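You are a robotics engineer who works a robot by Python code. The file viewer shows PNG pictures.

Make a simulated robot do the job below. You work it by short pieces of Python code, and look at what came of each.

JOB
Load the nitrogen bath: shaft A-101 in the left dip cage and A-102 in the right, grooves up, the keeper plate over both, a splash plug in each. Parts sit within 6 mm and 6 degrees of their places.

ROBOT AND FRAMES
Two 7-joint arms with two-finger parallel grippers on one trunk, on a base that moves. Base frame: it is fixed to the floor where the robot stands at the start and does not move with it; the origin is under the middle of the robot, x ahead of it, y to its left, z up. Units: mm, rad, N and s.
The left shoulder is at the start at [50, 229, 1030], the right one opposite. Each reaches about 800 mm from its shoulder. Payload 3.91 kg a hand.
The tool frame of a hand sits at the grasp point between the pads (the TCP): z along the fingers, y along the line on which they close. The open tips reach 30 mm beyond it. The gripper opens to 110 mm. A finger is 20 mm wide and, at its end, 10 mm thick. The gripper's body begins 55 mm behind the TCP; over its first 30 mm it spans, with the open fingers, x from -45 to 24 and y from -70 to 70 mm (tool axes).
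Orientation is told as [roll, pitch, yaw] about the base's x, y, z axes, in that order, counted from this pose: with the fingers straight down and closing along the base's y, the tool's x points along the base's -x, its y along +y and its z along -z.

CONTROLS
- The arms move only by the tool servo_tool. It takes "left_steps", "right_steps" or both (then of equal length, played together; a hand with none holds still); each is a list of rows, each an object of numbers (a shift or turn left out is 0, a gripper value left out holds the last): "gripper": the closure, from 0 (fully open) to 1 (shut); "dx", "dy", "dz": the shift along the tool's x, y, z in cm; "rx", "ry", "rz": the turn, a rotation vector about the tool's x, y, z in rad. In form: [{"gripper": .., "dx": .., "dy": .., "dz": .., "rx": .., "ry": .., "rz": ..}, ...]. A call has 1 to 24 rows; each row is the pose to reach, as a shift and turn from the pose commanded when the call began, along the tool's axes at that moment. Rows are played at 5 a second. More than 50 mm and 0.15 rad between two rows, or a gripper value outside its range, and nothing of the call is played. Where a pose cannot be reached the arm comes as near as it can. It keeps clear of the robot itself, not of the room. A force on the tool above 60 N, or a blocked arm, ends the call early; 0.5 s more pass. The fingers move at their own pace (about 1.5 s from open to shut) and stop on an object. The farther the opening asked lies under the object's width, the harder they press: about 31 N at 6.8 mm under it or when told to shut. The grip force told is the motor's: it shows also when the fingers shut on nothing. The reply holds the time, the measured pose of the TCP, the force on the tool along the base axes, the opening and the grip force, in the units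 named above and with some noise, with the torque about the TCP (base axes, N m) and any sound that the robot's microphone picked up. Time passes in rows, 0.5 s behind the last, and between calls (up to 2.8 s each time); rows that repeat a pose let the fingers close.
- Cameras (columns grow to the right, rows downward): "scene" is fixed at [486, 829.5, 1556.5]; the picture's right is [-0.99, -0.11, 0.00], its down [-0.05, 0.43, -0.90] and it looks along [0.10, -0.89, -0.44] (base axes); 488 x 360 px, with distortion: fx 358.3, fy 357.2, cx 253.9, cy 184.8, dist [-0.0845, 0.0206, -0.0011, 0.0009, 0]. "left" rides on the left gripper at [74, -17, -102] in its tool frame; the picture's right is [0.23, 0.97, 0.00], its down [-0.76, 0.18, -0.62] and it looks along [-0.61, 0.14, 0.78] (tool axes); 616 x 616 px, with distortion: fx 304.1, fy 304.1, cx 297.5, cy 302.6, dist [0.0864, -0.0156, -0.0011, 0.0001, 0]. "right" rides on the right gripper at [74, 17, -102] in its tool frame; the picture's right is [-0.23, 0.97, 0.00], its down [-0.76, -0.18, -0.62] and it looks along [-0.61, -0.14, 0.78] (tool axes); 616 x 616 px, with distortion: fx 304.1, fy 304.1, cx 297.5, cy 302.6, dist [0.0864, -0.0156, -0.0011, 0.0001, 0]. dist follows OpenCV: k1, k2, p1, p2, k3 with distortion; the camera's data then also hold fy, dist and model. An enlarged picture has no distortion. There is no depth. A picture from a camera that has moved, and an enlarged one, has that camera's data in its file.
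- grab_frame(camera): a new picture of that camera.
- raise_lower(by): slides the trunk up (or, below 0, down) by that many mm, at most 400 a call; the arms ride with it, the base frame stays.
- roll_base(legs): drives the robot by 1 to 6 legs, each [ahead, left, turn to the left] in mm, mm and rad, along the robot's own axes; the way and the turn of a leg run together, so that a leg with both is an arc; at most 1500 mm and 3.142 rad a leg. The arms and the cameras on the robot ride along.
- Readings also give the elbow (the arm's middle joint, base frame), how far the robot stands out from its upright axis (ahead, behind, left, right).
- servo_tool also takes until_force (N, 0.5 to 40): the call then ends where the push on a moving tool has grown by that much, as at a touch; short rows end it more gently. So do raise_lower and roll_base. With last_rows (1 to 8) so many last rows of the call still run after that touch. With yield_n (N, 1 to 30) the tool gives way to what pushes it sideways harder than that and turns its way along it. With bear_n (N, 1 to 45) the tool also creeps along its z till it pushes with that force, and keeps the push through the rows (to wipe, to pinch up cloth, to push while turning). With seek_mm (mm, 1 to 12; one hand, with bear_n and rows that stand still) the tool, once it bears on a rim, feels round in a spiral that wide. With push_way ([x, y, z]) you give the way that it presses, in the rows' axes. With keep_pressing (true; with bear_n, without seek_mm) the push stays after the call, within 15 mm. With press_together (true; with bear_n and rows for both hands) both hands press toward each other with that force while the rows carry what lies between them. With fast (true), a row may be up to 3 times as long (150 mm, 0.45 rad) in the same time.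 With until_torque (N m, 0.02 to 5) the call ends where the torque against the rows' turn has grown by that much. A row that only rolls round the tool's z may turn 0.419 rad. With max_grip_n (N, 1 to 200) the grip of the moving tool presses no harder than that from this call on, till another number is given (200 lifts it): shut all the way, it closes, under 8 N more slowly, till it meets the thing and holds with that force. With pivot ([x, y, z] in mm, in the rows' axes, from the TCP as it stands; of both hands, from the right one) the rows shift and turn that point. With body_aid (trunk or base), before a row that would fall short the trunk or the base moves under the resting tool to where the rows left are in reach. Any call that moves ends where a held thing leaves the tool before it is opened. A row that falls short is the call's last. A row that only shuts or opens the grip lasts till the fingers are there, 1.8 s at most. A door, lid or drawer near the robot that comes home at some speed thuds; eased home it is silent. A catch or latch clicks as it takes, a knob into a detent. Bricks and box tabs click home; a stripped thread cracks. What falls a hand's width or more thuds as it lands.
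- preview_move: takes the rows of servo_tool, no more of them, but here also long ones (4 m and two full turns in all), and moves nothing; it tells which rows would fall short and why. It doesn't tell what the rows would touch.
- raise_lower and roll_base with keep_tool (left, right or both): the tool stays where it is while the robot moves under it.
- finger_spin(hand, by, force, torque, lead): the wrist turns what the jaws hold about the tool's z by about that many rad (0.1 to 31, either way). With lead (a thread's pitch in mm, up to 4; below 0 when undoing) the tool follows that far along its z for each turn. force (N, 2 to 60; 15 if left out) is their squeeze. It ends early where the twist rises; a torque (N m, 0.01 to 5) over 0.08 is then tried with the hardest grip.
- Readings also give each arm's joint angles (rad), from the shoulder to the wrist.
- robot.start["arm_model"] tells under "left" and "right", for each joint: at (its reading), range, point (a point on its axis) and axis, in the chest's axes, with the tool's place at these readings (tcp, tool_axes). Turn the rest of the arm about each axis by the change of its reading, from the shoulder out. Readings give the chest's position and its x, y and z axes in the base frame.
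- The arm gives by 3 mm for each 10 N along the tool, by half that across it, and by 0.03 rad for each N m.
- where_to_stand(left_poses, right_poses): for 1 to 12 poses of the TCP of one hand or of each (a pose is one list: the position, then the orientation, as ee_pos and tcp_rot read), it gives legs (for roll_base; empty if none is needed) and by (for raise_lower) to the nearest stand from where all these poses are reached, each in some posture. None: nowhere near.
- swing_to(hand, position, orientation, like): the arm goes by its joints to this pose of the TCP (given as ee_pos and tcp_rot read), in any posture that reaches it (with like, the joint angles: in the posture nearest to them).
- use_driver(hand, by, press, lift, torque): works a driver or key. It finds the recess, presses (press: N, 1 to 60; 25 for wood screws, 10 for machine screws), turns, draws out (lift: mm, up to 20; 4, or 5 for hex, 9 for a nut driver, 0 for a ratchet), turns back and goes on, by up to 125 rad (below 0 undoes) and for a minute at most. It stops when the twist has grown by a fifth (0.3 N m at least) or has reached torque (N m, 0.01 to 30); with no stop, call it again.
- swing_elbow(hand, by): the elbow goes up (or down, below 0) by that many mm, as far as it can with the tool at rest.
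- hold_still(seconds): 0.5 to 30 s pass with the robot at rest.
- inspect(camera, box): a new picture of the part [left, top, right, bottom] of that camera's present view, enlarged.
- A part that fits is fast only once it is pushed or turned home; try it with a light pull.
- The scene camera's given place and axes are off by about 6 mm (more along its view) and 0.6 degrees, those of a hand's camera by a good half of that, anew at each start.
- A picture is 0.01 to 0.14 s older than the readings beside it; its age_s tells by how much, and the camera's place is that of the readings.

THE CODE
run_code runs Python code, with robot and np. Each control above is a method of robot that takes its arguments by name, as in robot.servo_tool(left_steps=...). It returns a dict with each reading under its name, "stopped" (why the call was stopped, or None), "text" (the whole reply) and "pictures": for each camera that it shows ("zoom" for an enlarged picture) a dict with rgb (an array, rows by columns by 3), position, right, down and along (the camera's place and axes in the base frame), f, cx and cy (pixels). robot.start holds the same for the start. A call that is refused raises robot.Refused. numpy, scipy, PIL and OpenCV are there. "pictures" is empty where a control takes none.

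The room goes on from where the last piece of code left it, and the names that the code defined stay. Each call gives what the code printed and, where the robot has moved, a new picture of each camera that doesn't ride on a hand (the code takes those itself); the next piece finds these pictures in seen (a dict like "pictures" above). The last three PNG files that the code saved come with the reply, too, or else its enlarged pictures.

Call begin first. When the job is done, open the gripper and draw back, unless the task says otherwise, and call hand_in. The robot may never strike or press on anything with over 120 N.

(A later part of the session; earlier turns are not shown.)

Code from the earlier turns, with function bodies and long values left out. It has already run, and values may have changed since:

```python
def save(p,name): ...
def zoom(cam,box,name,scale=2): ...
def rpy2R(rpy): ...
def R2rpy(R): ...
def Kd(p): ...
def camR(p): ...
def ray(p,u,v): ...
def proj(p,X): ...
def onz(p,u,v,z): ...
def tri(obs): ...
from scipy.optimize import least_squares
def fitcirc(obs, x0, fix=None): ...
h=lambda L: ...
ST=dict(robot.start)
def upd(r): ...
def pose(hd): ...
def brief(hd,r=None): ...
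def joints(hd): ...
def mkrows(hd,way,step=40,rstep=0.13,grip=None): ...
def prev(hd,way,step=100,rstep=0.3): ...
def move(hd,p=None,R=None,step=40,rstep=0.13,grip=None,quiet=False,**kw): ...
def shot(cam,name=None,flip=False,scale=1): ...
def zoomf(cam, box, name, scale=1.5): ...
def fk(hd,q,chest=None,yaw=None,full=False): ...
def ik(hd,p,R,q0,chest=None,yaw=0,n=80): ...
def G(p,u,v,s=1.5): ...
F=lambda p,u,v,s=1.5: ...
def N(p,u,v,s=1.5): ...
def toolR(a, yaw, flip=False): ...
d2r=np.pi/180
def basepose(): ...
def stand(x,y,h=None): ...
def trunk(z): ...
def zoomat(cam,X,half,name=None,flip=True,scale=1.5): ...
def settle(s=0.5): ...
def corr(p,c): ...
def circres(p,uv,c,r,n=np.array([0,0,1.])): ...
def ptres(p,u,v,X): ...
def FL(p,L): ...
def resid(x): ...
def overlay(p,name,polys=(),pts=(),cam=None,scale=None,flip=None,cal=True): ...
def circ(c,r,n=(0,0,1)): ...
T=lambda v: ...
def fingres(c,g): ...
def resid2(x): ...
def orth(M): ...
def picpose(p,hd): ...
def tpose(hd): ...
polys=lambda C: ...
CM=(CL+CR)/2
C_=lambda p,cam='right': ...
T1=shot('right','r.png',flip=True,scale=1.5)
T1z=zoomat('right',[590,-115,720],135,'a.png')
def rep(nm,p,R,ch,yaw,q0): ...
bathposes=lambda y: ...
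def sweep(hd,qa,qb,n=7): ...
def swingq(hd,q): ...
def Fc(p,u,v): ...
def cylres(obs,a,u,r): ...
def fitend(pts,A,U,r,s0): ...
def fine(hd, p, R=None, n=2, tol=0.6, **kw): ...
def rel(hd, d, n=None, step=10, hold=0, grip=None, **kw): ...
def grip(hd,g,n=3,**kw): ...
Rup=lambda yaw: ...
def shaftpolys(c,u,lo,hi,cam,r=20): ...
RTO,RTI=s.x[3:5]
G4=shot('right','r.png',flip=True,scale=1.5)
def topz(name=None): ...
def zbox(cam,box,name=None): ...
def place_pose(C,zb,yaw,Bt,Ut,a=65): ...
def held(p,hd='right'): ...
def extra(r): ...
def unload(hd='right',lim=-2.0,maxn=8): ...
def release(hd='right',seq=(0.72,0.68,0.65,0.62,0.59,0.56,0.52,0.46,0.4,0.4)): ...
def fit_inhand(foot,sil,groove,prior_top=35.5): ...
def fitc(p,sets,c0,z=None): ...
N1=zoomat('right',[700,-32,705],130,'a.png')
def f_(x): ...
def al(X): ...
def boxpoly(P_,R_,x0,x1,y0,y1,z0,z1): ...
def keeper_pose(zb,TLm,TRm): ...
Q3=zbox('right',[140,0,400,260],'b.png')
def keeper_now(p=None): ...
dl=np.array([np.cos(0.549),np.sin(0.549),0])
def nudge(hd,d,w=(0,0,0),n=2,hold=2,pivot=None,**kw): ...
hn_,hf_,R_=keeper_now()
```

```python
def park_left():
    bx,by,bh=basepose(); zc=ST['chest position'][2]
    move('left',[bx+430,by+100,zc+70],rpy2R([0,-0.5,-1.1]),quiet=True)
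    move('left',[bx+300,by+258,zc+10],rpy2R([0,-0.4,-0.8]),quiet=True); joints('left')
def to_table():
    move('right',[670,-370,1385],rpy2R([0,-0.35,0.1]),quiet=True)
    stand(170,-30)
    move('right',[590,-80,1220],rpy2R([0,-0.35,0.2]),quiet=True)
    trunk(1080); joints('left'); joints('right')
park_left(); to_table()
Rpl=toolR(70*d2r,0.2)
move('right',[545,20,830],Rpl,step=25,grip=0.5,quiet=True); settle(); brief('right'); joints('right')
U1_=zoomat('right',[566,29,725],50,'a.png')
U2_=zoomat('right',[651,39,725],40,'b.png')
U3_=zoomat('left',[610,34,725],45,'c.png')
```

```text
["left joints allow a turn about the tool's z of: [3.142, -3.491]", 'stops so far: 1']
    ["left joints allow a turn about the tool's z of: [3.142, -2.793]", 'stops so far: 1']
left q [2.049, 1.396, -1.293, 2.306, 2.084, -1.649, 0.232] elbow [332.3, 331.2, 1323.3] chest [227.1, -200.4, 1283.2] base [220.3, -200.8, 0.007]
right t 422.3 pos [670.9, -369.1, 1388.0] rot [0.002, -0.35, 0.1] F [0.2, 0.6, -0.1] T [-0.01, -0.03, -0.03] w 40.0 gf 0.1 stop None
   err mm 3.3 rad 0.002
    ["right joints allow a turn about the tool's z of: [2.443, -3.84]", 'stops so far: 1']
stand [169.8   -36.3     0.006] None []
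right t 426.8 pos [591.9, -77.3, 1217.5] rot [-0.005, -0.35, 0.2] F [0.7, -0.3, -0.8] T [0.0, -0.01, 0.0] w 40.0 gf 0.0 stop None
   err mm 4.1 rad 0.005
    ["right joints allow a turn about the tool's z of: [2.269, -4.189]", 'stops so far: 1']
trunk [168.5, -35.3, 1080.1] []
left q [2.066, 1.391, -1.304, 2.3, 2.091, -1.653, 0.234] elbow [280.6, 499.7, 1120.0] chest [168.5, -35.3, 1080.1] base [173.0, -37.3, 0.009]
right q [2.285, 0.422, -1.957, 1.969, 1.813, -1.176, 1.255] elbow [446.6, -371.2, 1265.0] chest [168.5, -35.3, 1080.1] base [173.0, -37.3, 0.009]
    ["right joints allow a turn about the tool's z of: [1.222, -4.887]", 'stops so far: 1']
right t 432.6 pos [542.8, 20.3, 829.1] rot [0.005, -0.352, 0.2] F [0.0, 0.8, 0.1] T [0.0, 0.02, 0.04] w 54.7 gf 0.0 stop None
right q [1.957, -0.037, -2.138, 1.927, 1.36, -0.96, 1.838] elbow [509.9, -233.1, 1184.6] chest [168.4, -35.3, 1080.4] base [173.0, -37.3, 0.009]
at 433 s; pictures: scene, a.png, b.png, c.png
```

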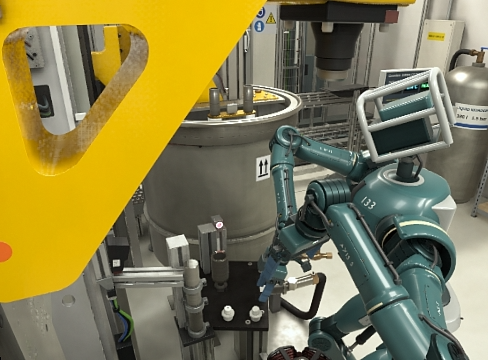

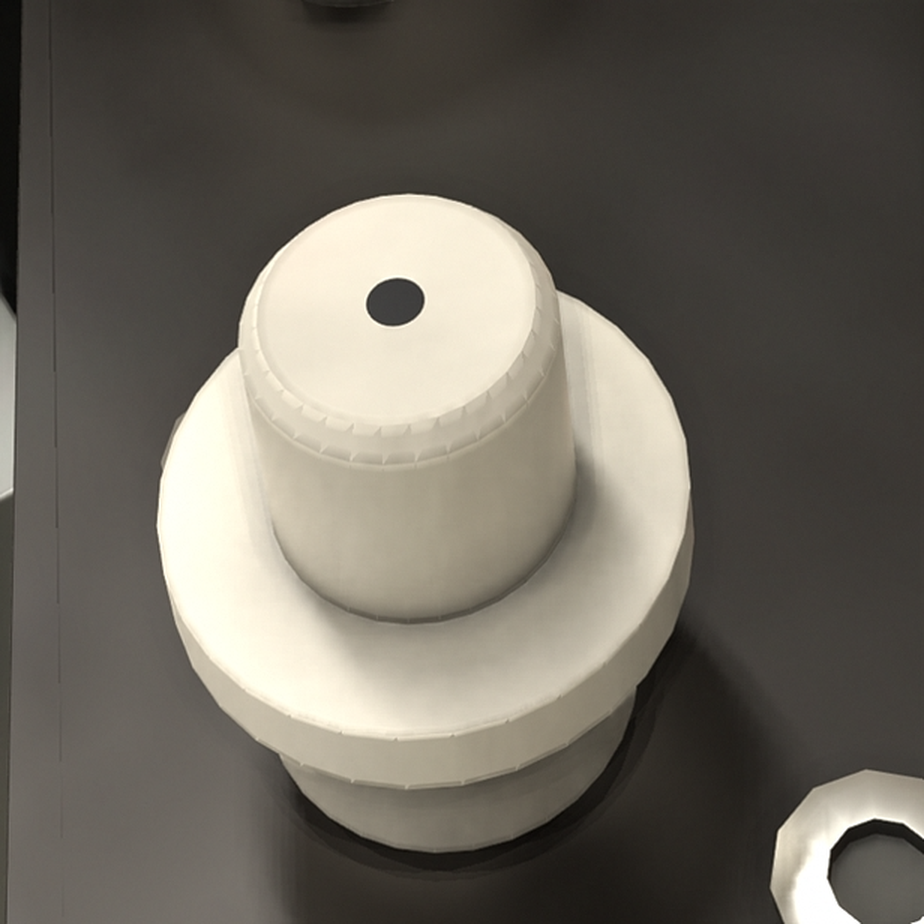

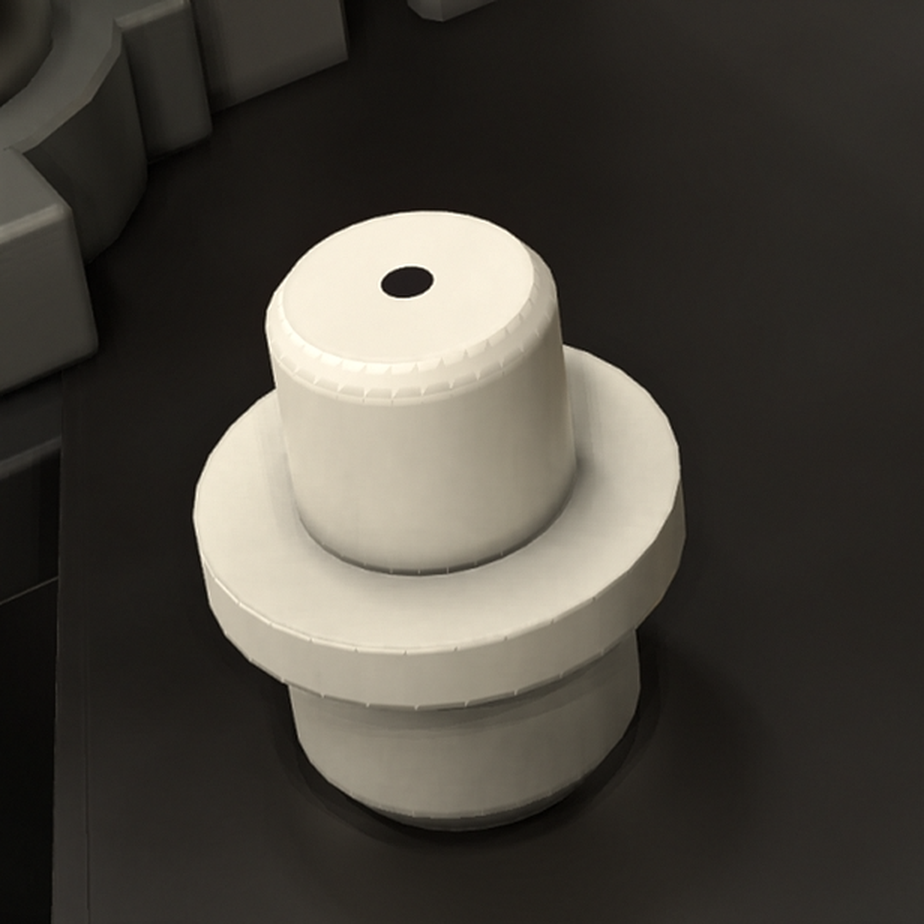

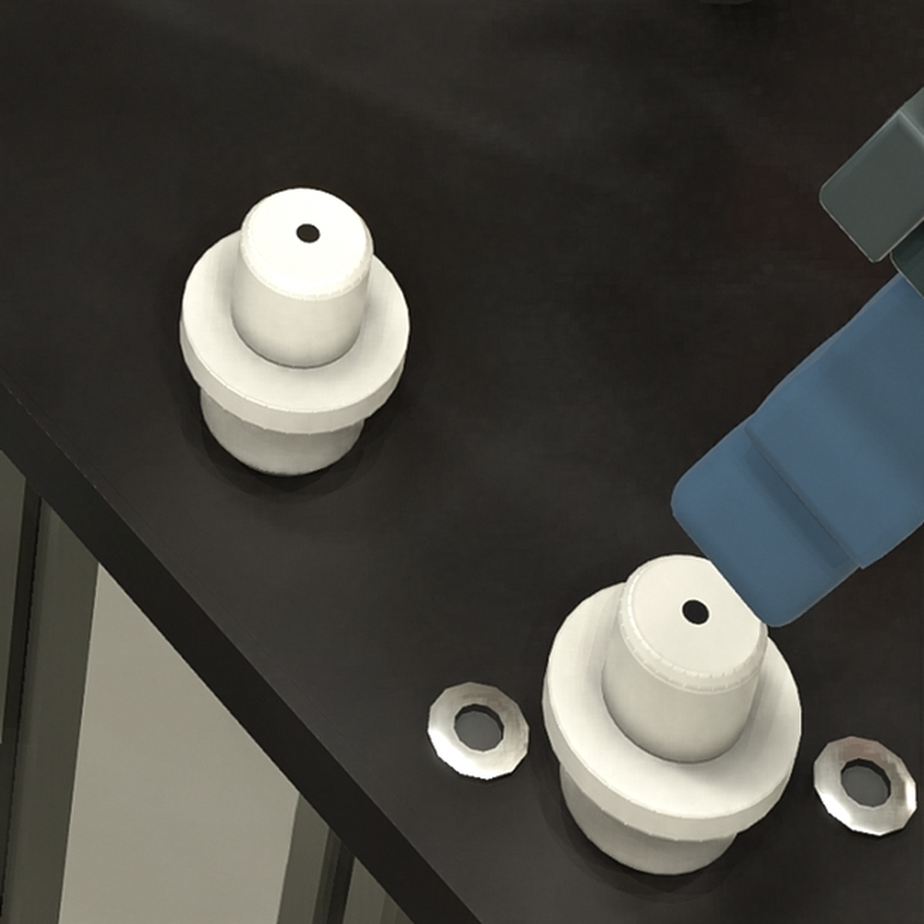

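```python
PN,e1=tri([Fc(U1_,395,302),Fc(T1z,9,657),Fc(T1,240,781)]); PF,e2=tri([Fc(U2_,407,282),Fc(N1,103,731),Fc(Q3 if False else T1z,7,402),Fc(G4,200,693)]); print(PN,e1,PF,e2)
def fitring(p,L,c): 
    s=least_squares(lambda x:circres(C_(p),FL(p,L),np.array([c[0],c[1],x[0]]),x[1]),[720,15]); return s.x.round(2),np.abs(s.fun).max().round(2)
c1=onz(*Fc(U1_,395,302),PF[2]); c2=onz(*Fc(U2_,407,282),PF[2]); print(c1,c2)
print('flange top',fitring(U1_,[(158,520),(180,430),(238,350),(565,293),(650,365),(690,470),(670,590),(580,683),(450,734),(290,715),(190,625)],c1),fitring(U2_,[(193,505),(220,440),(275,392),(570,347),(650,395),(680,465),(660,540),(560,617),(410,652),(270,622),(205,555)],c2))
print('flange bottom',fitring(U1_,[(255,737),(330,776),(410,788),(500,776),(600,725),(660,655),(690,580)],c1))
print('knob base',fitring(U1_,[(275,535),(310,587),(380,618),(450,620),(530,578),(572,510)],c1),fitring(U2_,[(300,515),(340,558),(410,574),(480,566),(550,525),(575,480)],c2))
print('body low',fitring(U2_,[(298,740),(335,785),(400,812),(470,817),(560,790),(620,740),(640,700)],c2),fitring(U1_,[(290,775),(330,818),(400,847),(470,849),(560,815),(620,745)],c1))
```

```text
[567.4  30.2 746.7] [0.2, 0.2, 0.3] [651.1  39.  746.6] [0.8, 0.4, 0.7, 1.1]
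[567.644  30.361 746.6  ] [652.248  39.488 746.6  ]
flange top (array([726.92,  19.02]), np.float64(0.42)) (array([727.02,  19.04]), np.float64(0.29))
flange bottom (array([721.47,  19.15]), np.float64(0.15))
knob base (array([727.33,  10.98]), np.float64(0.15)) (array([727.28,  10.9 ]), np.float64(0.07))
body low (array([705.35,  14.25]), np.float64(0.15)) (array([705.21,  14.16]), np.float64(0.14))
at 433 s; pictures: none, as the robot has not moved
```

```python
def plug_grasp(c,yaw):
    R=toolR(70*d2r,yaw); h=np.array([np.cos(yaw),np.sin(yaw),0]); P=np.array([c[0],c[1],760.8])-6.8*h
    move('right',P+[0,0,35],R,step=15,grip=0.58,quiet=True); fine('right',P+[0,0,30],R)
    rel('right',[0,0,-30],step=3,until_force=4,hold=2); fine('right',P,R,n=1,tol=0.8)
    return P,R
Pp,Rpl=plug_grasp([567.5,30.3],0.2)
z=zbox('right',[200,110,400,310],'a.png')
z=zoomat('left',[567,30,745],45,'b.png')
```

```text
["right joints allow a turn about the tool's z of: [2.269, -4.887]", 'stops so far: 1']
right t 435.1 pos [560.3, 29.5, 790.3] rot [0.004, -0.348, 0.199] F [0.0, 0.4, 0.3] T [-0.04, -0.01, 0.0] w 45.6 gf 0.1 stop None
right t 437.7 pos [562.6, 28.5, 761.6] rot [0.004, -0.348, 0.199] F [-0.1, 0.9, 0.3] T [0.02, -0.02, 0.03] w 45.6 gf 0.1 stop None
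right t 438.4 pos [562.6, 30.2, 760.3] rot [-0.008, -0.347, 0.2] F [0.0, 0.2, -0.8] T [0.01, 0.01, 0.01] w 45.6 gf 0.0 stop None
at 438 s; pictures: scene, a.png, b.png
```

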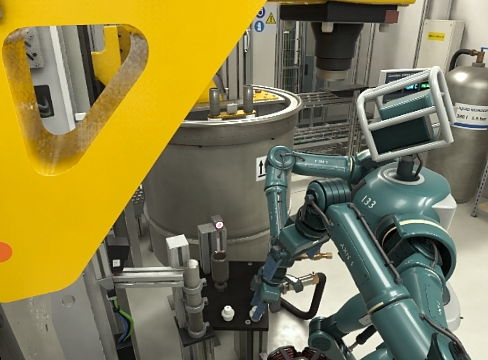

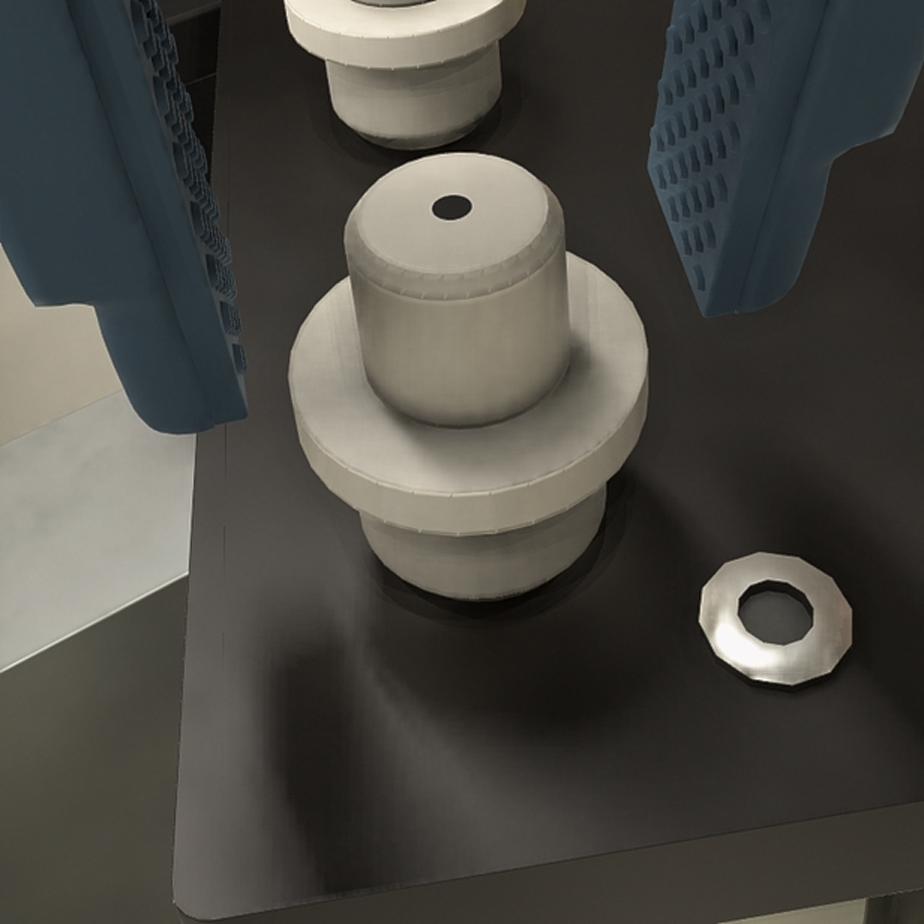

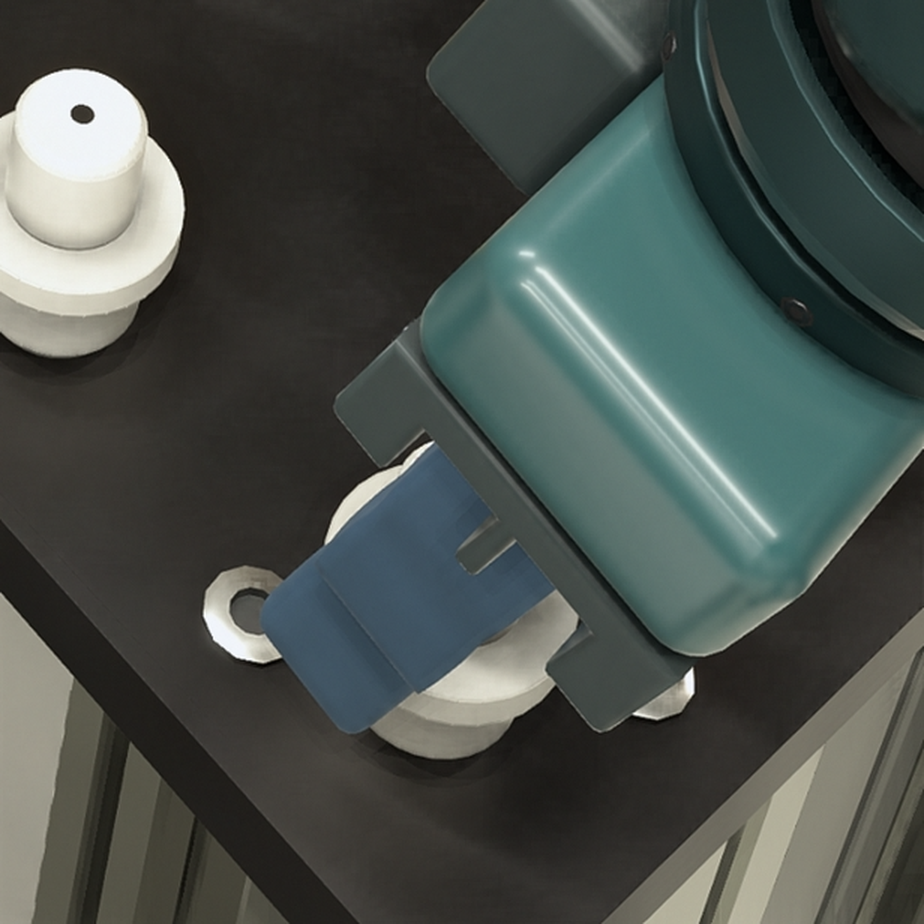

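```python
PBOX=[200,110,400,310]
def plug_close():
    r=upd(robot.servo_tool(right_steps=[{'gripper':float(g)} for g in (0.63,0.68,0.72,0.76,0.79,0.82,0.86,0.92,1,1,1)])); brief('right'); print(extra(r))
    settle(1)
    W1=zbox('right',PBOX,'a.png')
    rel('right',[0,0,15],step=2.5,hold=2); settle(1); brief('right')
    W2=zbox('right',PBOX,'b.png'); return W1,W2
W1,W2=plug_close()
```

```text
right t 441.4 pos [562.6, 30.1, 760.2] rot [-0.008, -0.347, 0.202] F [0.2, -0.1, -0.1] T [-0.03, 0.01, -0.03] w 20.7 gf 27.7 stop None
[]
right t 444.1 pos [559.5, 29.6, 775.9] rot [-0.008, -0.347, 0.202] F [0.6, 0.5, -0.2] T [0.01, -0.01, -0.03] w 20.7 gf 28.4 stop None
right t 445.1 pos [559.6, 29.5, 775.9] rot [-0.008, -0.347, 0.2] F [0.2, -0.1, -0.6] T [-0.01, -0.01, -0.01] w 20.7 gf 27.7 stop None
at 445 s; pictures: scene, a.png, b.png
```

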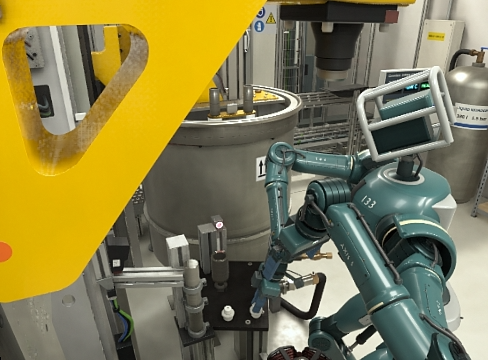

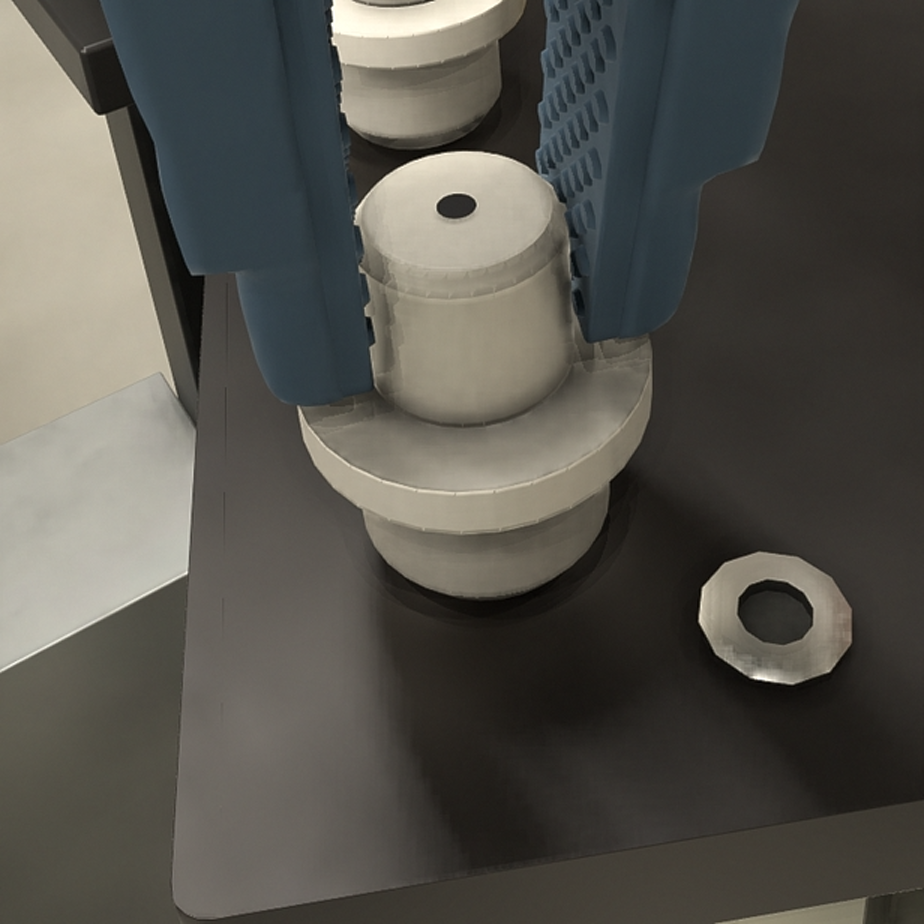

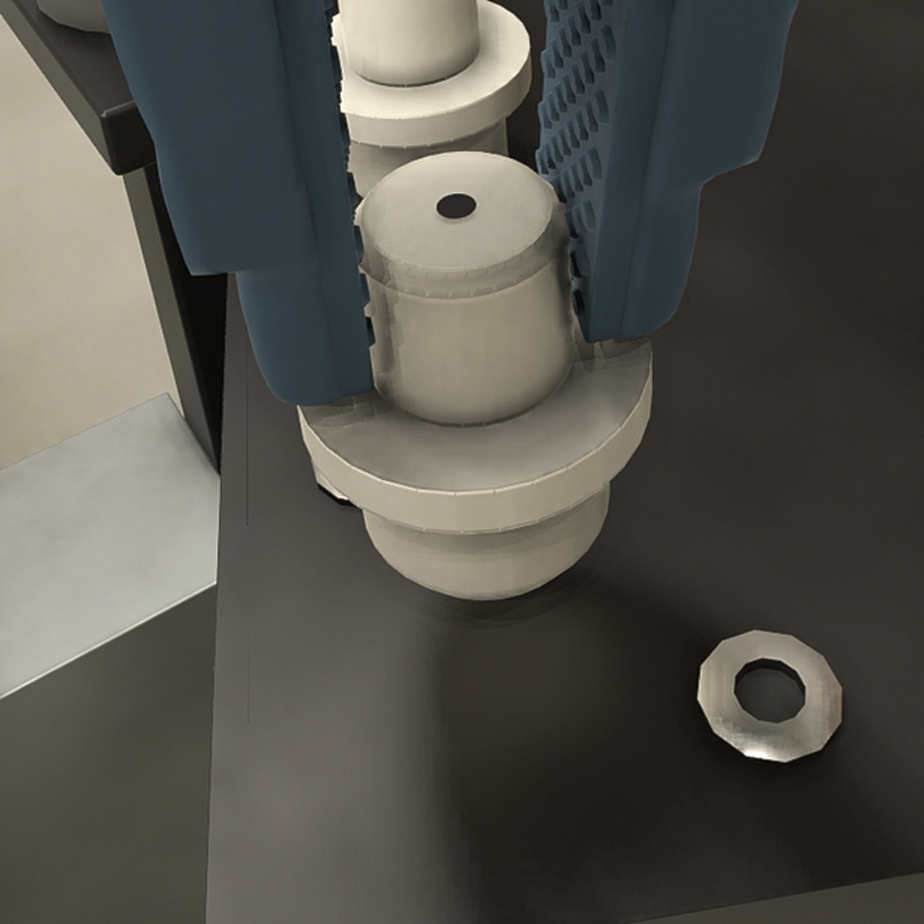

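```python
def plug_inhand(W,uv):
    P_,R_=picpose(W,'right'); t=onz(*Fc(W,*uv),746.6); print('top',t); return R_.T@(t-[0,0,46.3]-P_),R_.T@np.array([0,0,1.])
Bt,Ut=plug_inhand(W1,(456,206)); print(Bt,Ut)
def to_bath():
    P_,R_=pose('right')
    move('right',[P_[0]-10,P_[1]-10,880],R_,step=20,quiet=True)
    move('right',[600,-150,1050],toolR(70*d2r,0.1),step=25,quiet=True)
    trunk(1280)
    move('right',[620,-200,1395],toolR(70*d2r,0.0),step=25,quiet=True)
    stand(226,-203); brief('right')
to_bath()
TLm=np.array([793.2,-506.0,1295.9]); TRm=np.array([673.7,-579.0,1295.9])
Pp,Rp=place_pose(TLm,1330,-0.2,Bt,Ut,a=70); print(Pp)
prev('right',[(Pp,Rp),(Pp-[0,0,58],Rp)],step=30)
zbox('right',PBOX,'a.png')
```

```text
top [566.154  30.593 746.6  ]
[14.735  0.358 58.025] [-0.342 -0.008 -0.94 ]
    ["right joints allow a turn about the tool's z of: [1.222, -4.712]", 'stops so far: 1']
right t 449.2 pos [601.6, -150.5, 1047.2] rot [0.002, -0.352, 0.104] F [0.4, 0.6, -1.0] T [-0.01, -0.01, -0.03] w 20.7 gf 27.4 stop None
   err mm 3.3 rad 0.006
    ["right joints allow a turn about the tool's z of: [2.094, -4.189]", 'stops so far: 1']
trunk [169.7, -34.1, 1278.2] []
right t 454.2 pos [620.0, -201.2, 1398.0] rot [0.005, -0.348, 0.0] F [-0.2, 0.6, -0.7] T [0.01, 0.02, 0.03] w 20.7 gf 27.7 stop None
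   err mm 3.2 rad 0.005
    ["right joints allow a turn about the tool's z of: [2.269, -4.014]", 'stops so far: 1']
stand [ 225.2   -202.       0.008] None []
right t 456.4 pos [676.6, -368.8, 1396.2] rot [0.006, -0.347, 0.0] F [-0.2, 0.1, -0.5] T [0.03, -0.02, -0.01] w 20.7 gf 28.2 stop None
[ 787.355 -504.716 1389.568]
8 rows: every row is in reach
at 456 s; pictures: scene, a.png
```

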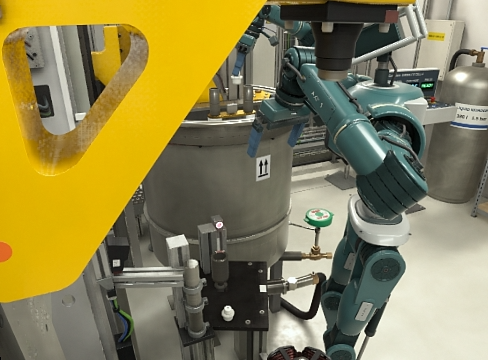

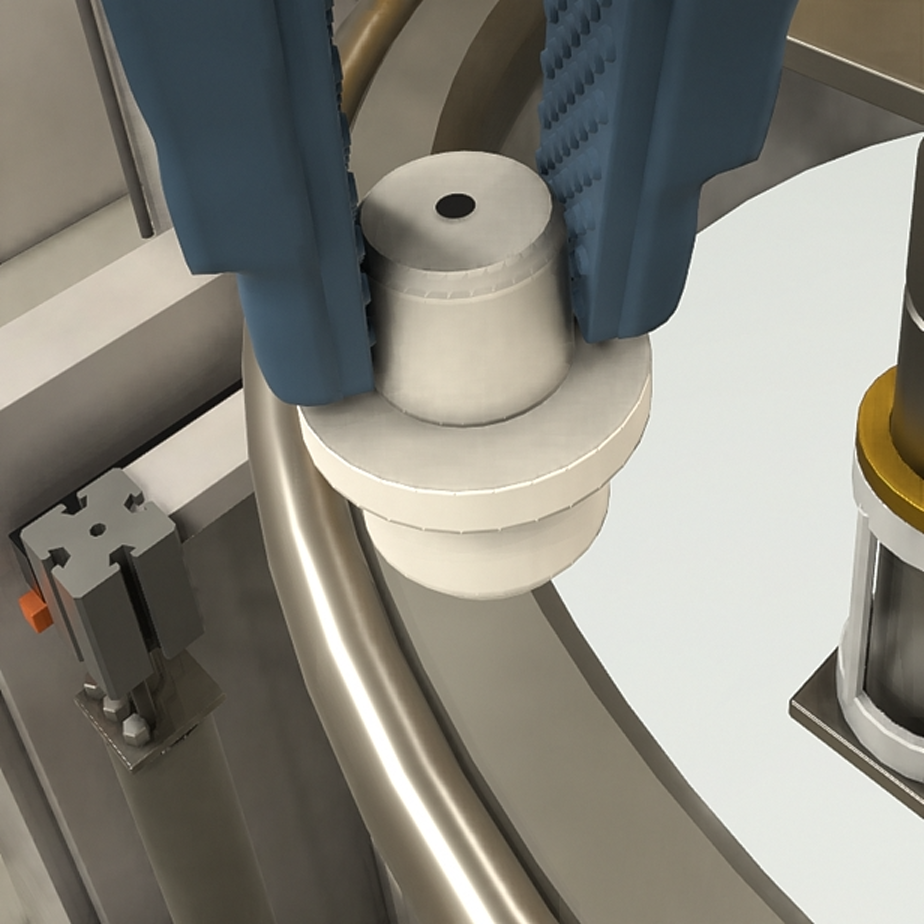

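```python
move('right',Pp,Rp,step=20,rstep=0.06,quiet=True); joints('right')
bx,by,bh=basepose()
move('left',[bx+430,by+100,1350],rpy2R([0,-0.5,-1.1]),quiet=True)
move('left',[760,-250,1340],rpy2R([0,-0.85,-1.5]),step=25,quiet=True); joints('left')
Pp2,Rp=place_pose(TLm,1301,-0.2,Bt,Ut,a=70)
move('right',Pp2+[0,0,6],Rp,step=8,quiet=True); fine('right',Pp2,Rp); settle()
def plug_view(T,names=('a.png','b.png')):
    z=zbox('right',[215,90,365,240]); b,u=held(z); print('plug foot',b,u)
    overlay(z,names[0],[circ([b[0],b[1],T[2]],RTO),circ([b[0],b[1],T[2]],RTI),circ(b+u*5,14.2,u)])
    z2=zoomat('left',T+[0,0,8],35,names[1]); return z,z2
X1,X2=plug_view(TLm)
```

```text
["right joints allow a turn about the tool's z of: [2.443, -3.665]", 'stops so far: 1']
right q [2.328, 0.651, -1.918, 1.143, 1.831, -1.663, 0.628] elbow [470.9, -601.9, 1453.3] chest [225.3, -203.7, 1280.8] base [228.8, -203.0, 0.006]
    ["left joints allow a turn about the tool's z of: [3.142, -3.491]", 'stops so far: 1']
    ["left joints allow a turn about the tool's z of: [2.443, -3.84]", 'stops so far: 1']
left q [1.737, 0.298, -1.225, 1.211, 2.023, -1.262, -0.536] elbow [571.1, 103.6, 1339.4] chest [226.3, -205.2, 1283.4] base [228.8, -203.0, 0.006]
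    ["right joints allow a turn about the tool's z of: [2.443, -3.665]", 'stops so far: 1']
right t 465.5 pos [787.9, -504.3, 1360.9] rot [-0.005, -0.347, -0.203] F [0.7, -0.1, -0.6] T [-0.03, 0.01, -0.01] w 20.5 gf 26.9 stop None
plug foot [ 793.607 -506.68  1301.925] [ 0.001 -0.004  1.   ]
at 466 s; pictures: scene, a.png, b.png
```

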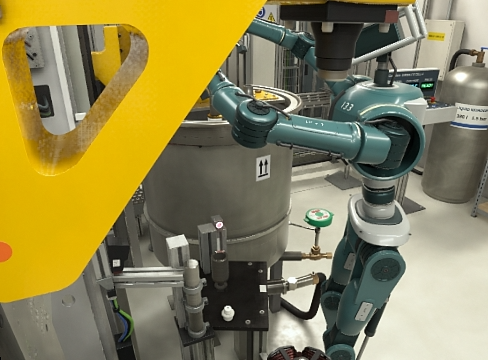

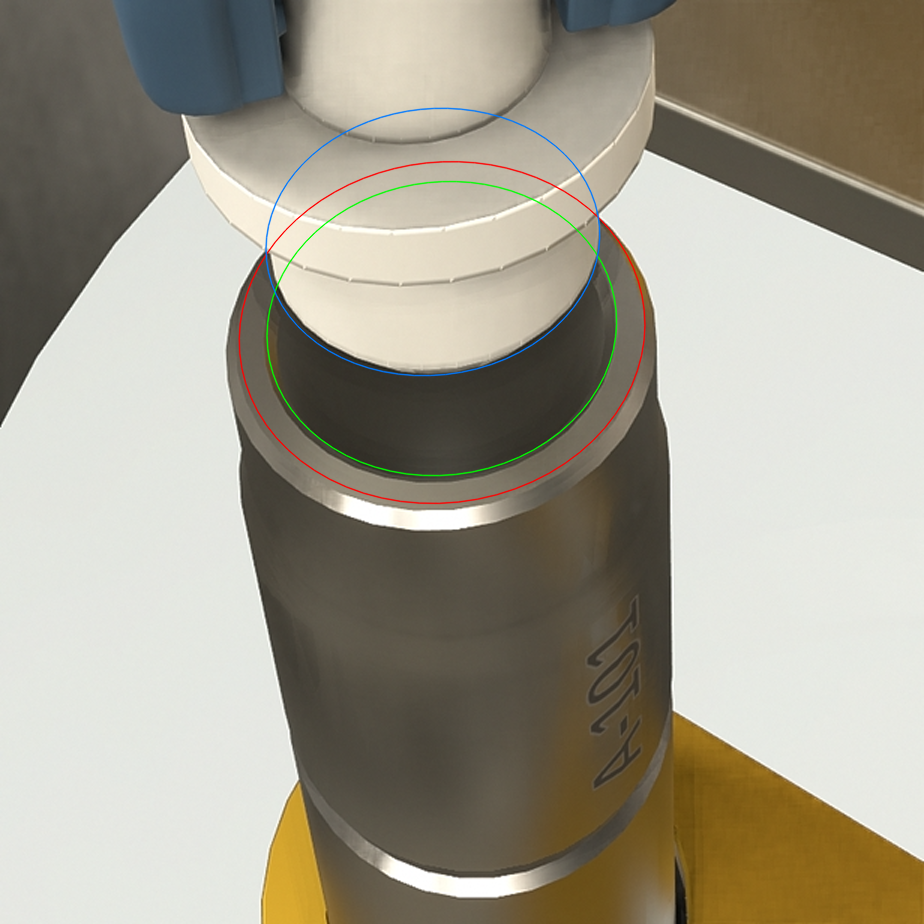

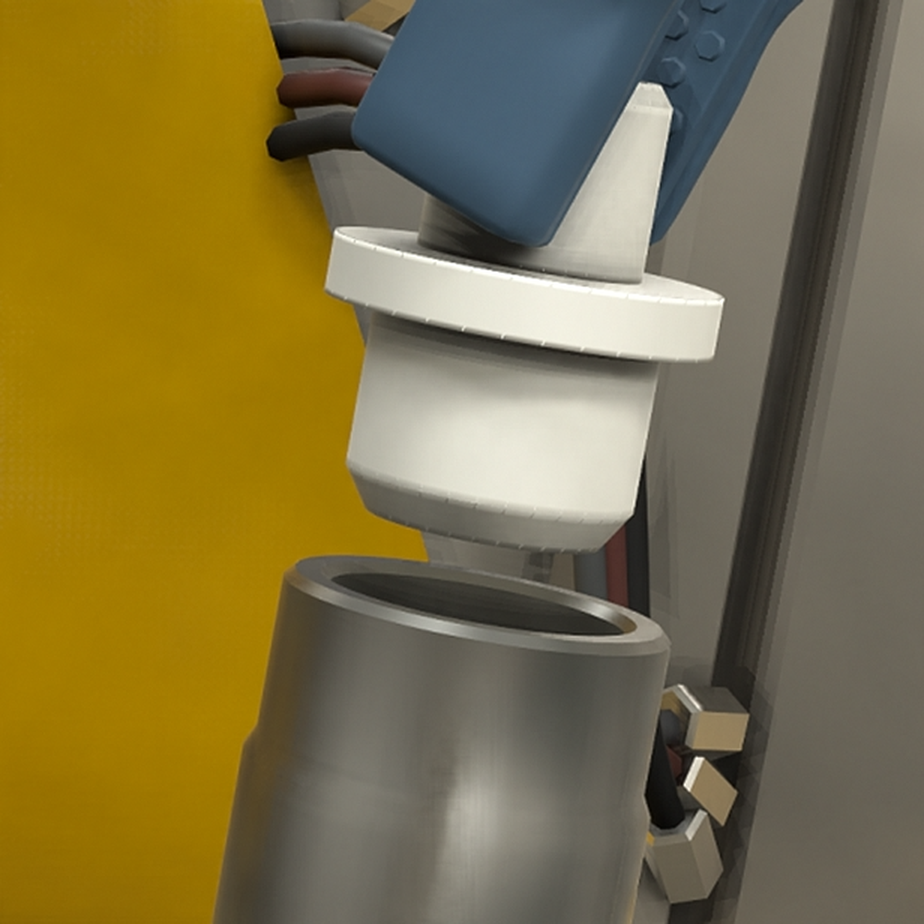

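```python
nudge('right',[-0.6,0.1,-1],n=1)
rel('right',[0,0,-20],step=1.0,until_force=4,hold=1); b,u=held(shot('right')); print(b,u)
if not ST['stopped']: rel('right',[0,0,-10],step=0.7,until_force=4)
settle(); brief('right')
X1,X2=plug_view(TLm)
```

```text
right t 466.7 pos [787.0, -503.9, 1359.9] rot [-0.005, -0.347, -0.203] F [-0.2, 0.3, -0.4] T [-0.01, -0.02, 0.01] w 20.5 gf 27.7 stop None
right t 471.1 pos [785.6, -503.5, 1339.8] rot [-0.005, -0.347, -0.203] F [-0.3, -0.9, -0.7] T [-0.03, -0.01, -0.01] w 20.8 gf 28.5 stop None
[ 791.107 -505.754 1280.008] [ 0.001 -0.003  1.   ]
right t 474.2 pos [785.3, -504.9, 1334.0] rot [-0.003, -0.347, -0.204] F [0.1, 0.7, 0.7] T [0.06, -0.02, 0.01] w 20.6 gf 27.8 stop stopped in row 13 (right hand): the force on the tool changed by as much as was asked; the commanded pose now lies on the row's line, as far along as the tool got
    ["stopped in row 13 (right hand): the force on the tool changed by as much as was asked; the commanded pose now lies on the row's line, as far along as the tool got"]
right t 474.7 pos [785.3, -504.9, 1334.0] rot [-0.003, -0.347, -0.204] F [1.2, 0.3, 0.0] T [0.05, -0.03, -0.03] w 20.3 gf 27.1 stop None
plug foot [ 790.591 -506.884 1274.763] [-0.    -0.006  1.   ]
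at 475 s; pictures: scene, a.png, b.png
```

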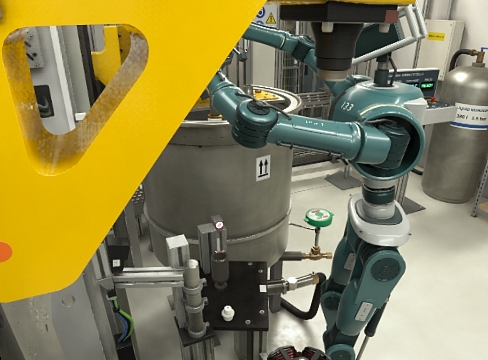

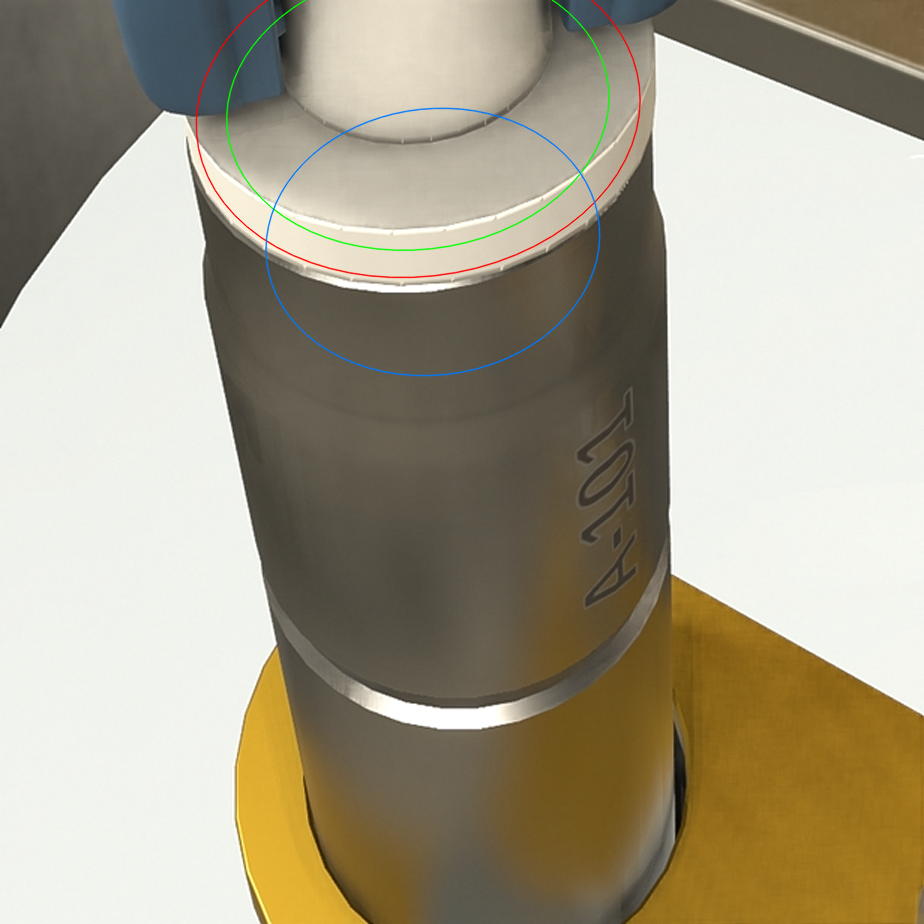

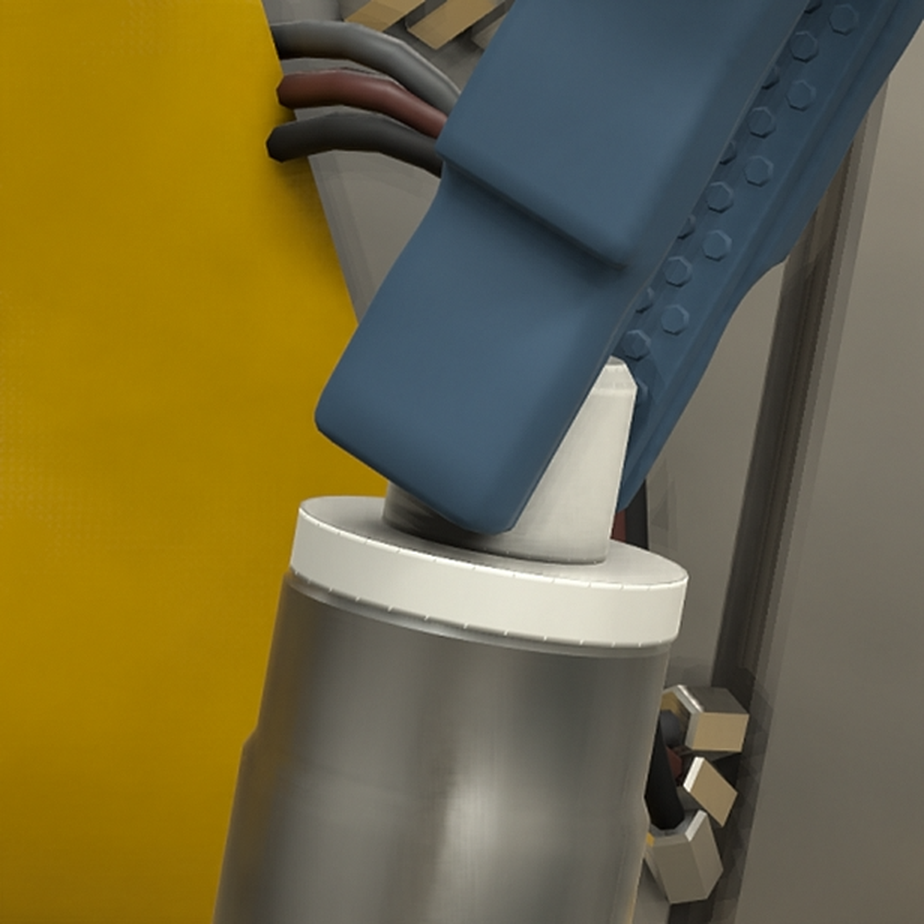

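```python
PSEQ=(0.9,0.86,0.82,0.78,0.73,0.66,0.58,0.58)
release(seq=PSEQ)
rel('right',[-15,3,50],step=8,until_force=5,hold=1)
zoomat('left',TLm+[0,0,8],35,'a.png')
park_left(); to_table()
Pp,Rpl=plug_grasp([651.6,39.2],0.2)
z=zbox('right',PBOX,'b.png')
```

```text
right t 477.1 pos [785.4, -505.2, 1334.2] rot [-0.007, -0.349, -0.201] F [-0.7, -0.3, -0.4] T [0.02, 0.01, 0.0] w 46.4 gf 0.1 stop None
[]
right t 479.8 pos [769.5, -502.6, 1383.4] rot [-0.007, -0.349, -0.201] F [-0.3, 0.5, -0.4] T [-0.06, -0.04, 0.04] w 46.4 gf 0.1 stop None
    ["left joints allow a turn about the tool's z of: [3.142, -3.491]", 'stops so far: 1']
left t 483.2 pos [526.7, 50.1, 1290.8] rot [-0.001, -0.4, -0.797] F [0.0, 0.6, -0.1] T [-0.03, 0.01, -0.01] w 110.0 gf 0.1 stop None
   err mm 3.9 rad 0.003
    ["left joints allow a turn about the tool's z of: [3.316, -2.793]", 'stops so far: 1']
left q [1.986, 1.384, -1.216, 2.302, 2.084, -1.667, 0.253] elbow [340.4, 327.9, 1318.5] chest [226.6, -204.5, 1279.6] base [228.8, -203.0, 0.006]
    ["right joints allow a turn about the tool's z of: [2.443, -3.84]", 'stops so far: 1']
stand [170.2   -30.5     0.009] None []
    ["right joints allow a turn about the tool's z of: [2.269, -4.189]", 'stops so far: 1']
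trunk [169.9, -29.9, 1083.7] []
left q [1.967, 1.384, -1.199, 2.304, 2.08, -1.67, 0.253] elbow [281.9, 501.0, 1120.3] chest [169.9, -29.9, 1083.7] base [165.8, -26.0, 0.003]
right q [2.22, 0.473, -1.873, 1.984, 1.772, -1.251, 1.264] elbow [449.6, -381.5, 1246.7] chest [169.9, -29.9, 1083.7] base [165.8, -26.0, 0.003]
    ["right joints allow a turn about the tool's z of: [1.571, -4.363]", 'stops so far: 1']
right t 497.7 pos [645.9, 38.6, 790.8] rot [-0.004, -0.349, 0.199] F [-0.2, 0.4, 0.0] T [-0.03, -0.01, -0.02] w 46.4 gf 0.0 stop None
right t 500.3 pos [644.1, 37.3, 760.4] rot [-0.002, -0.349, 0.199] F [0.1, -0.1, -0.1] T [0.0, -0.02, 0.01] w 46.4 gf 0.1 stop None
right t 500.3 pos [644.1, 37.3, 760.4] rot [-0.002, -0.349, 0.199] F [0.1, -0.1, -0.1] T [0.0, -0.02, 0.01] w 46.4 gf 0.1 stop None
at 500 s; pictures: scene, a.png, b.png
```

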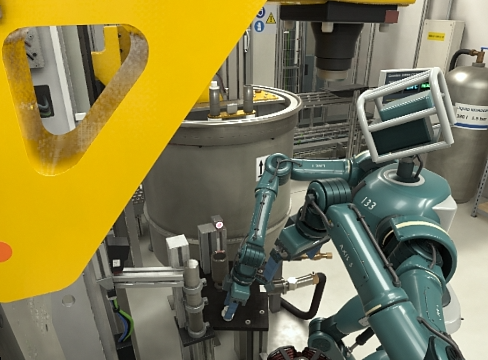

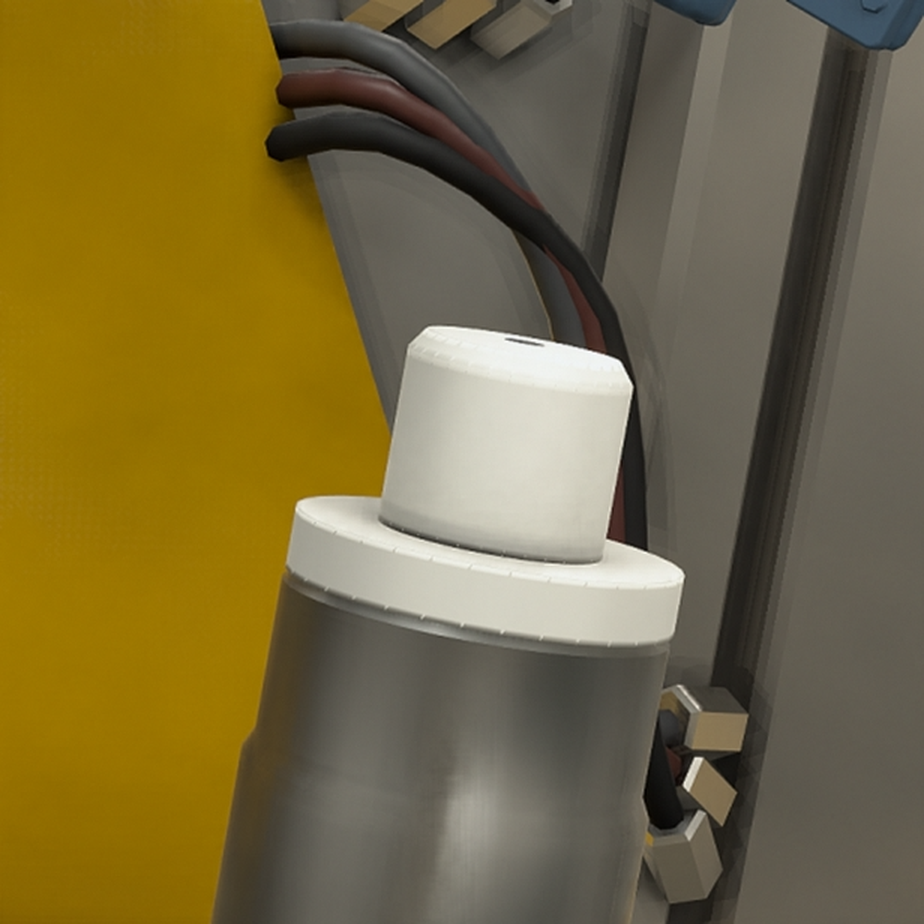

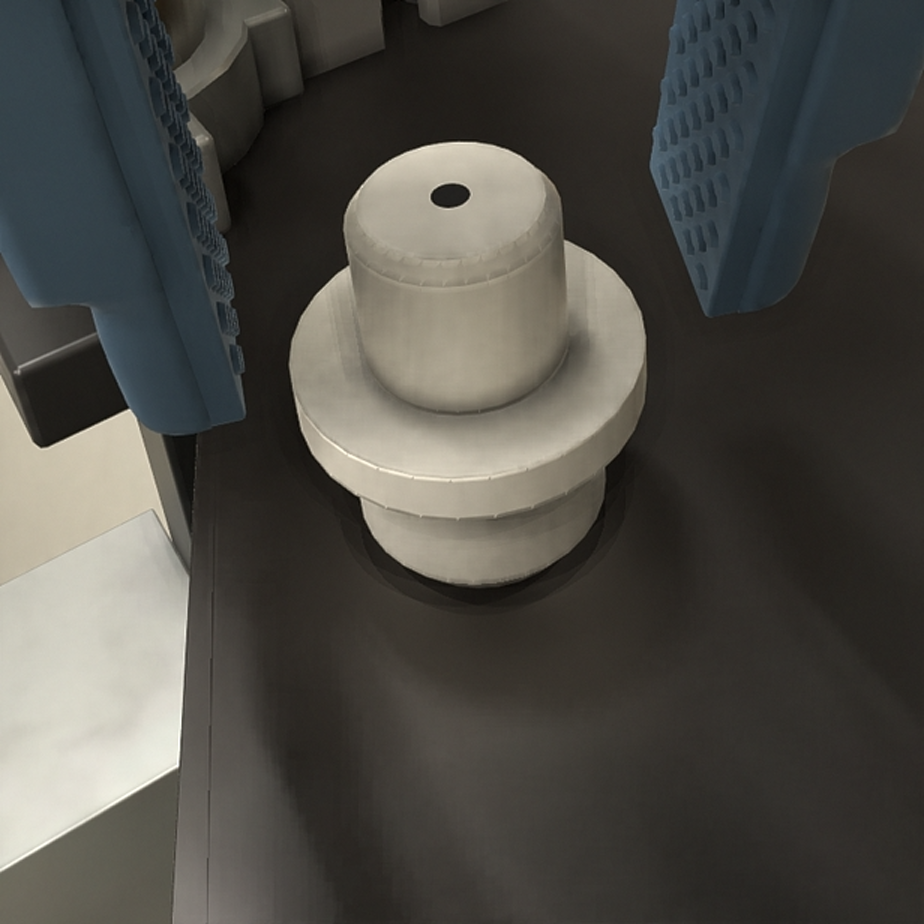

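```python
W1,W2=plug_close()
```

```text
right t 503.5 pos [644.1, 37.2, 760.5] rot [-0.004, -0.349, 0.199] F [-0.2, -1.8, 0.0] T [-0.02, -0.02, -0.01] w 20.4 gf 25.6 stop None
[]
right t 506.5 pos [644.7, 38.2, 773.6] rot [-0.002, -0.349, 0.199] F [-0.4, 0.0, -0.8] T [-0.03, 0.02, 0.01] w 20.4 gf 24.4 stop None
right t 507.5 pos [644.7, 38.0, 773.8] rot [-0.002, -0.349, 0.199] F [-0.5, 0.3, -0.2] T [-0.01, -0.02, 0.01] w 20.4 gf 24.7 stop None
at 508 s; pictures: scene, a.png, b.png
```

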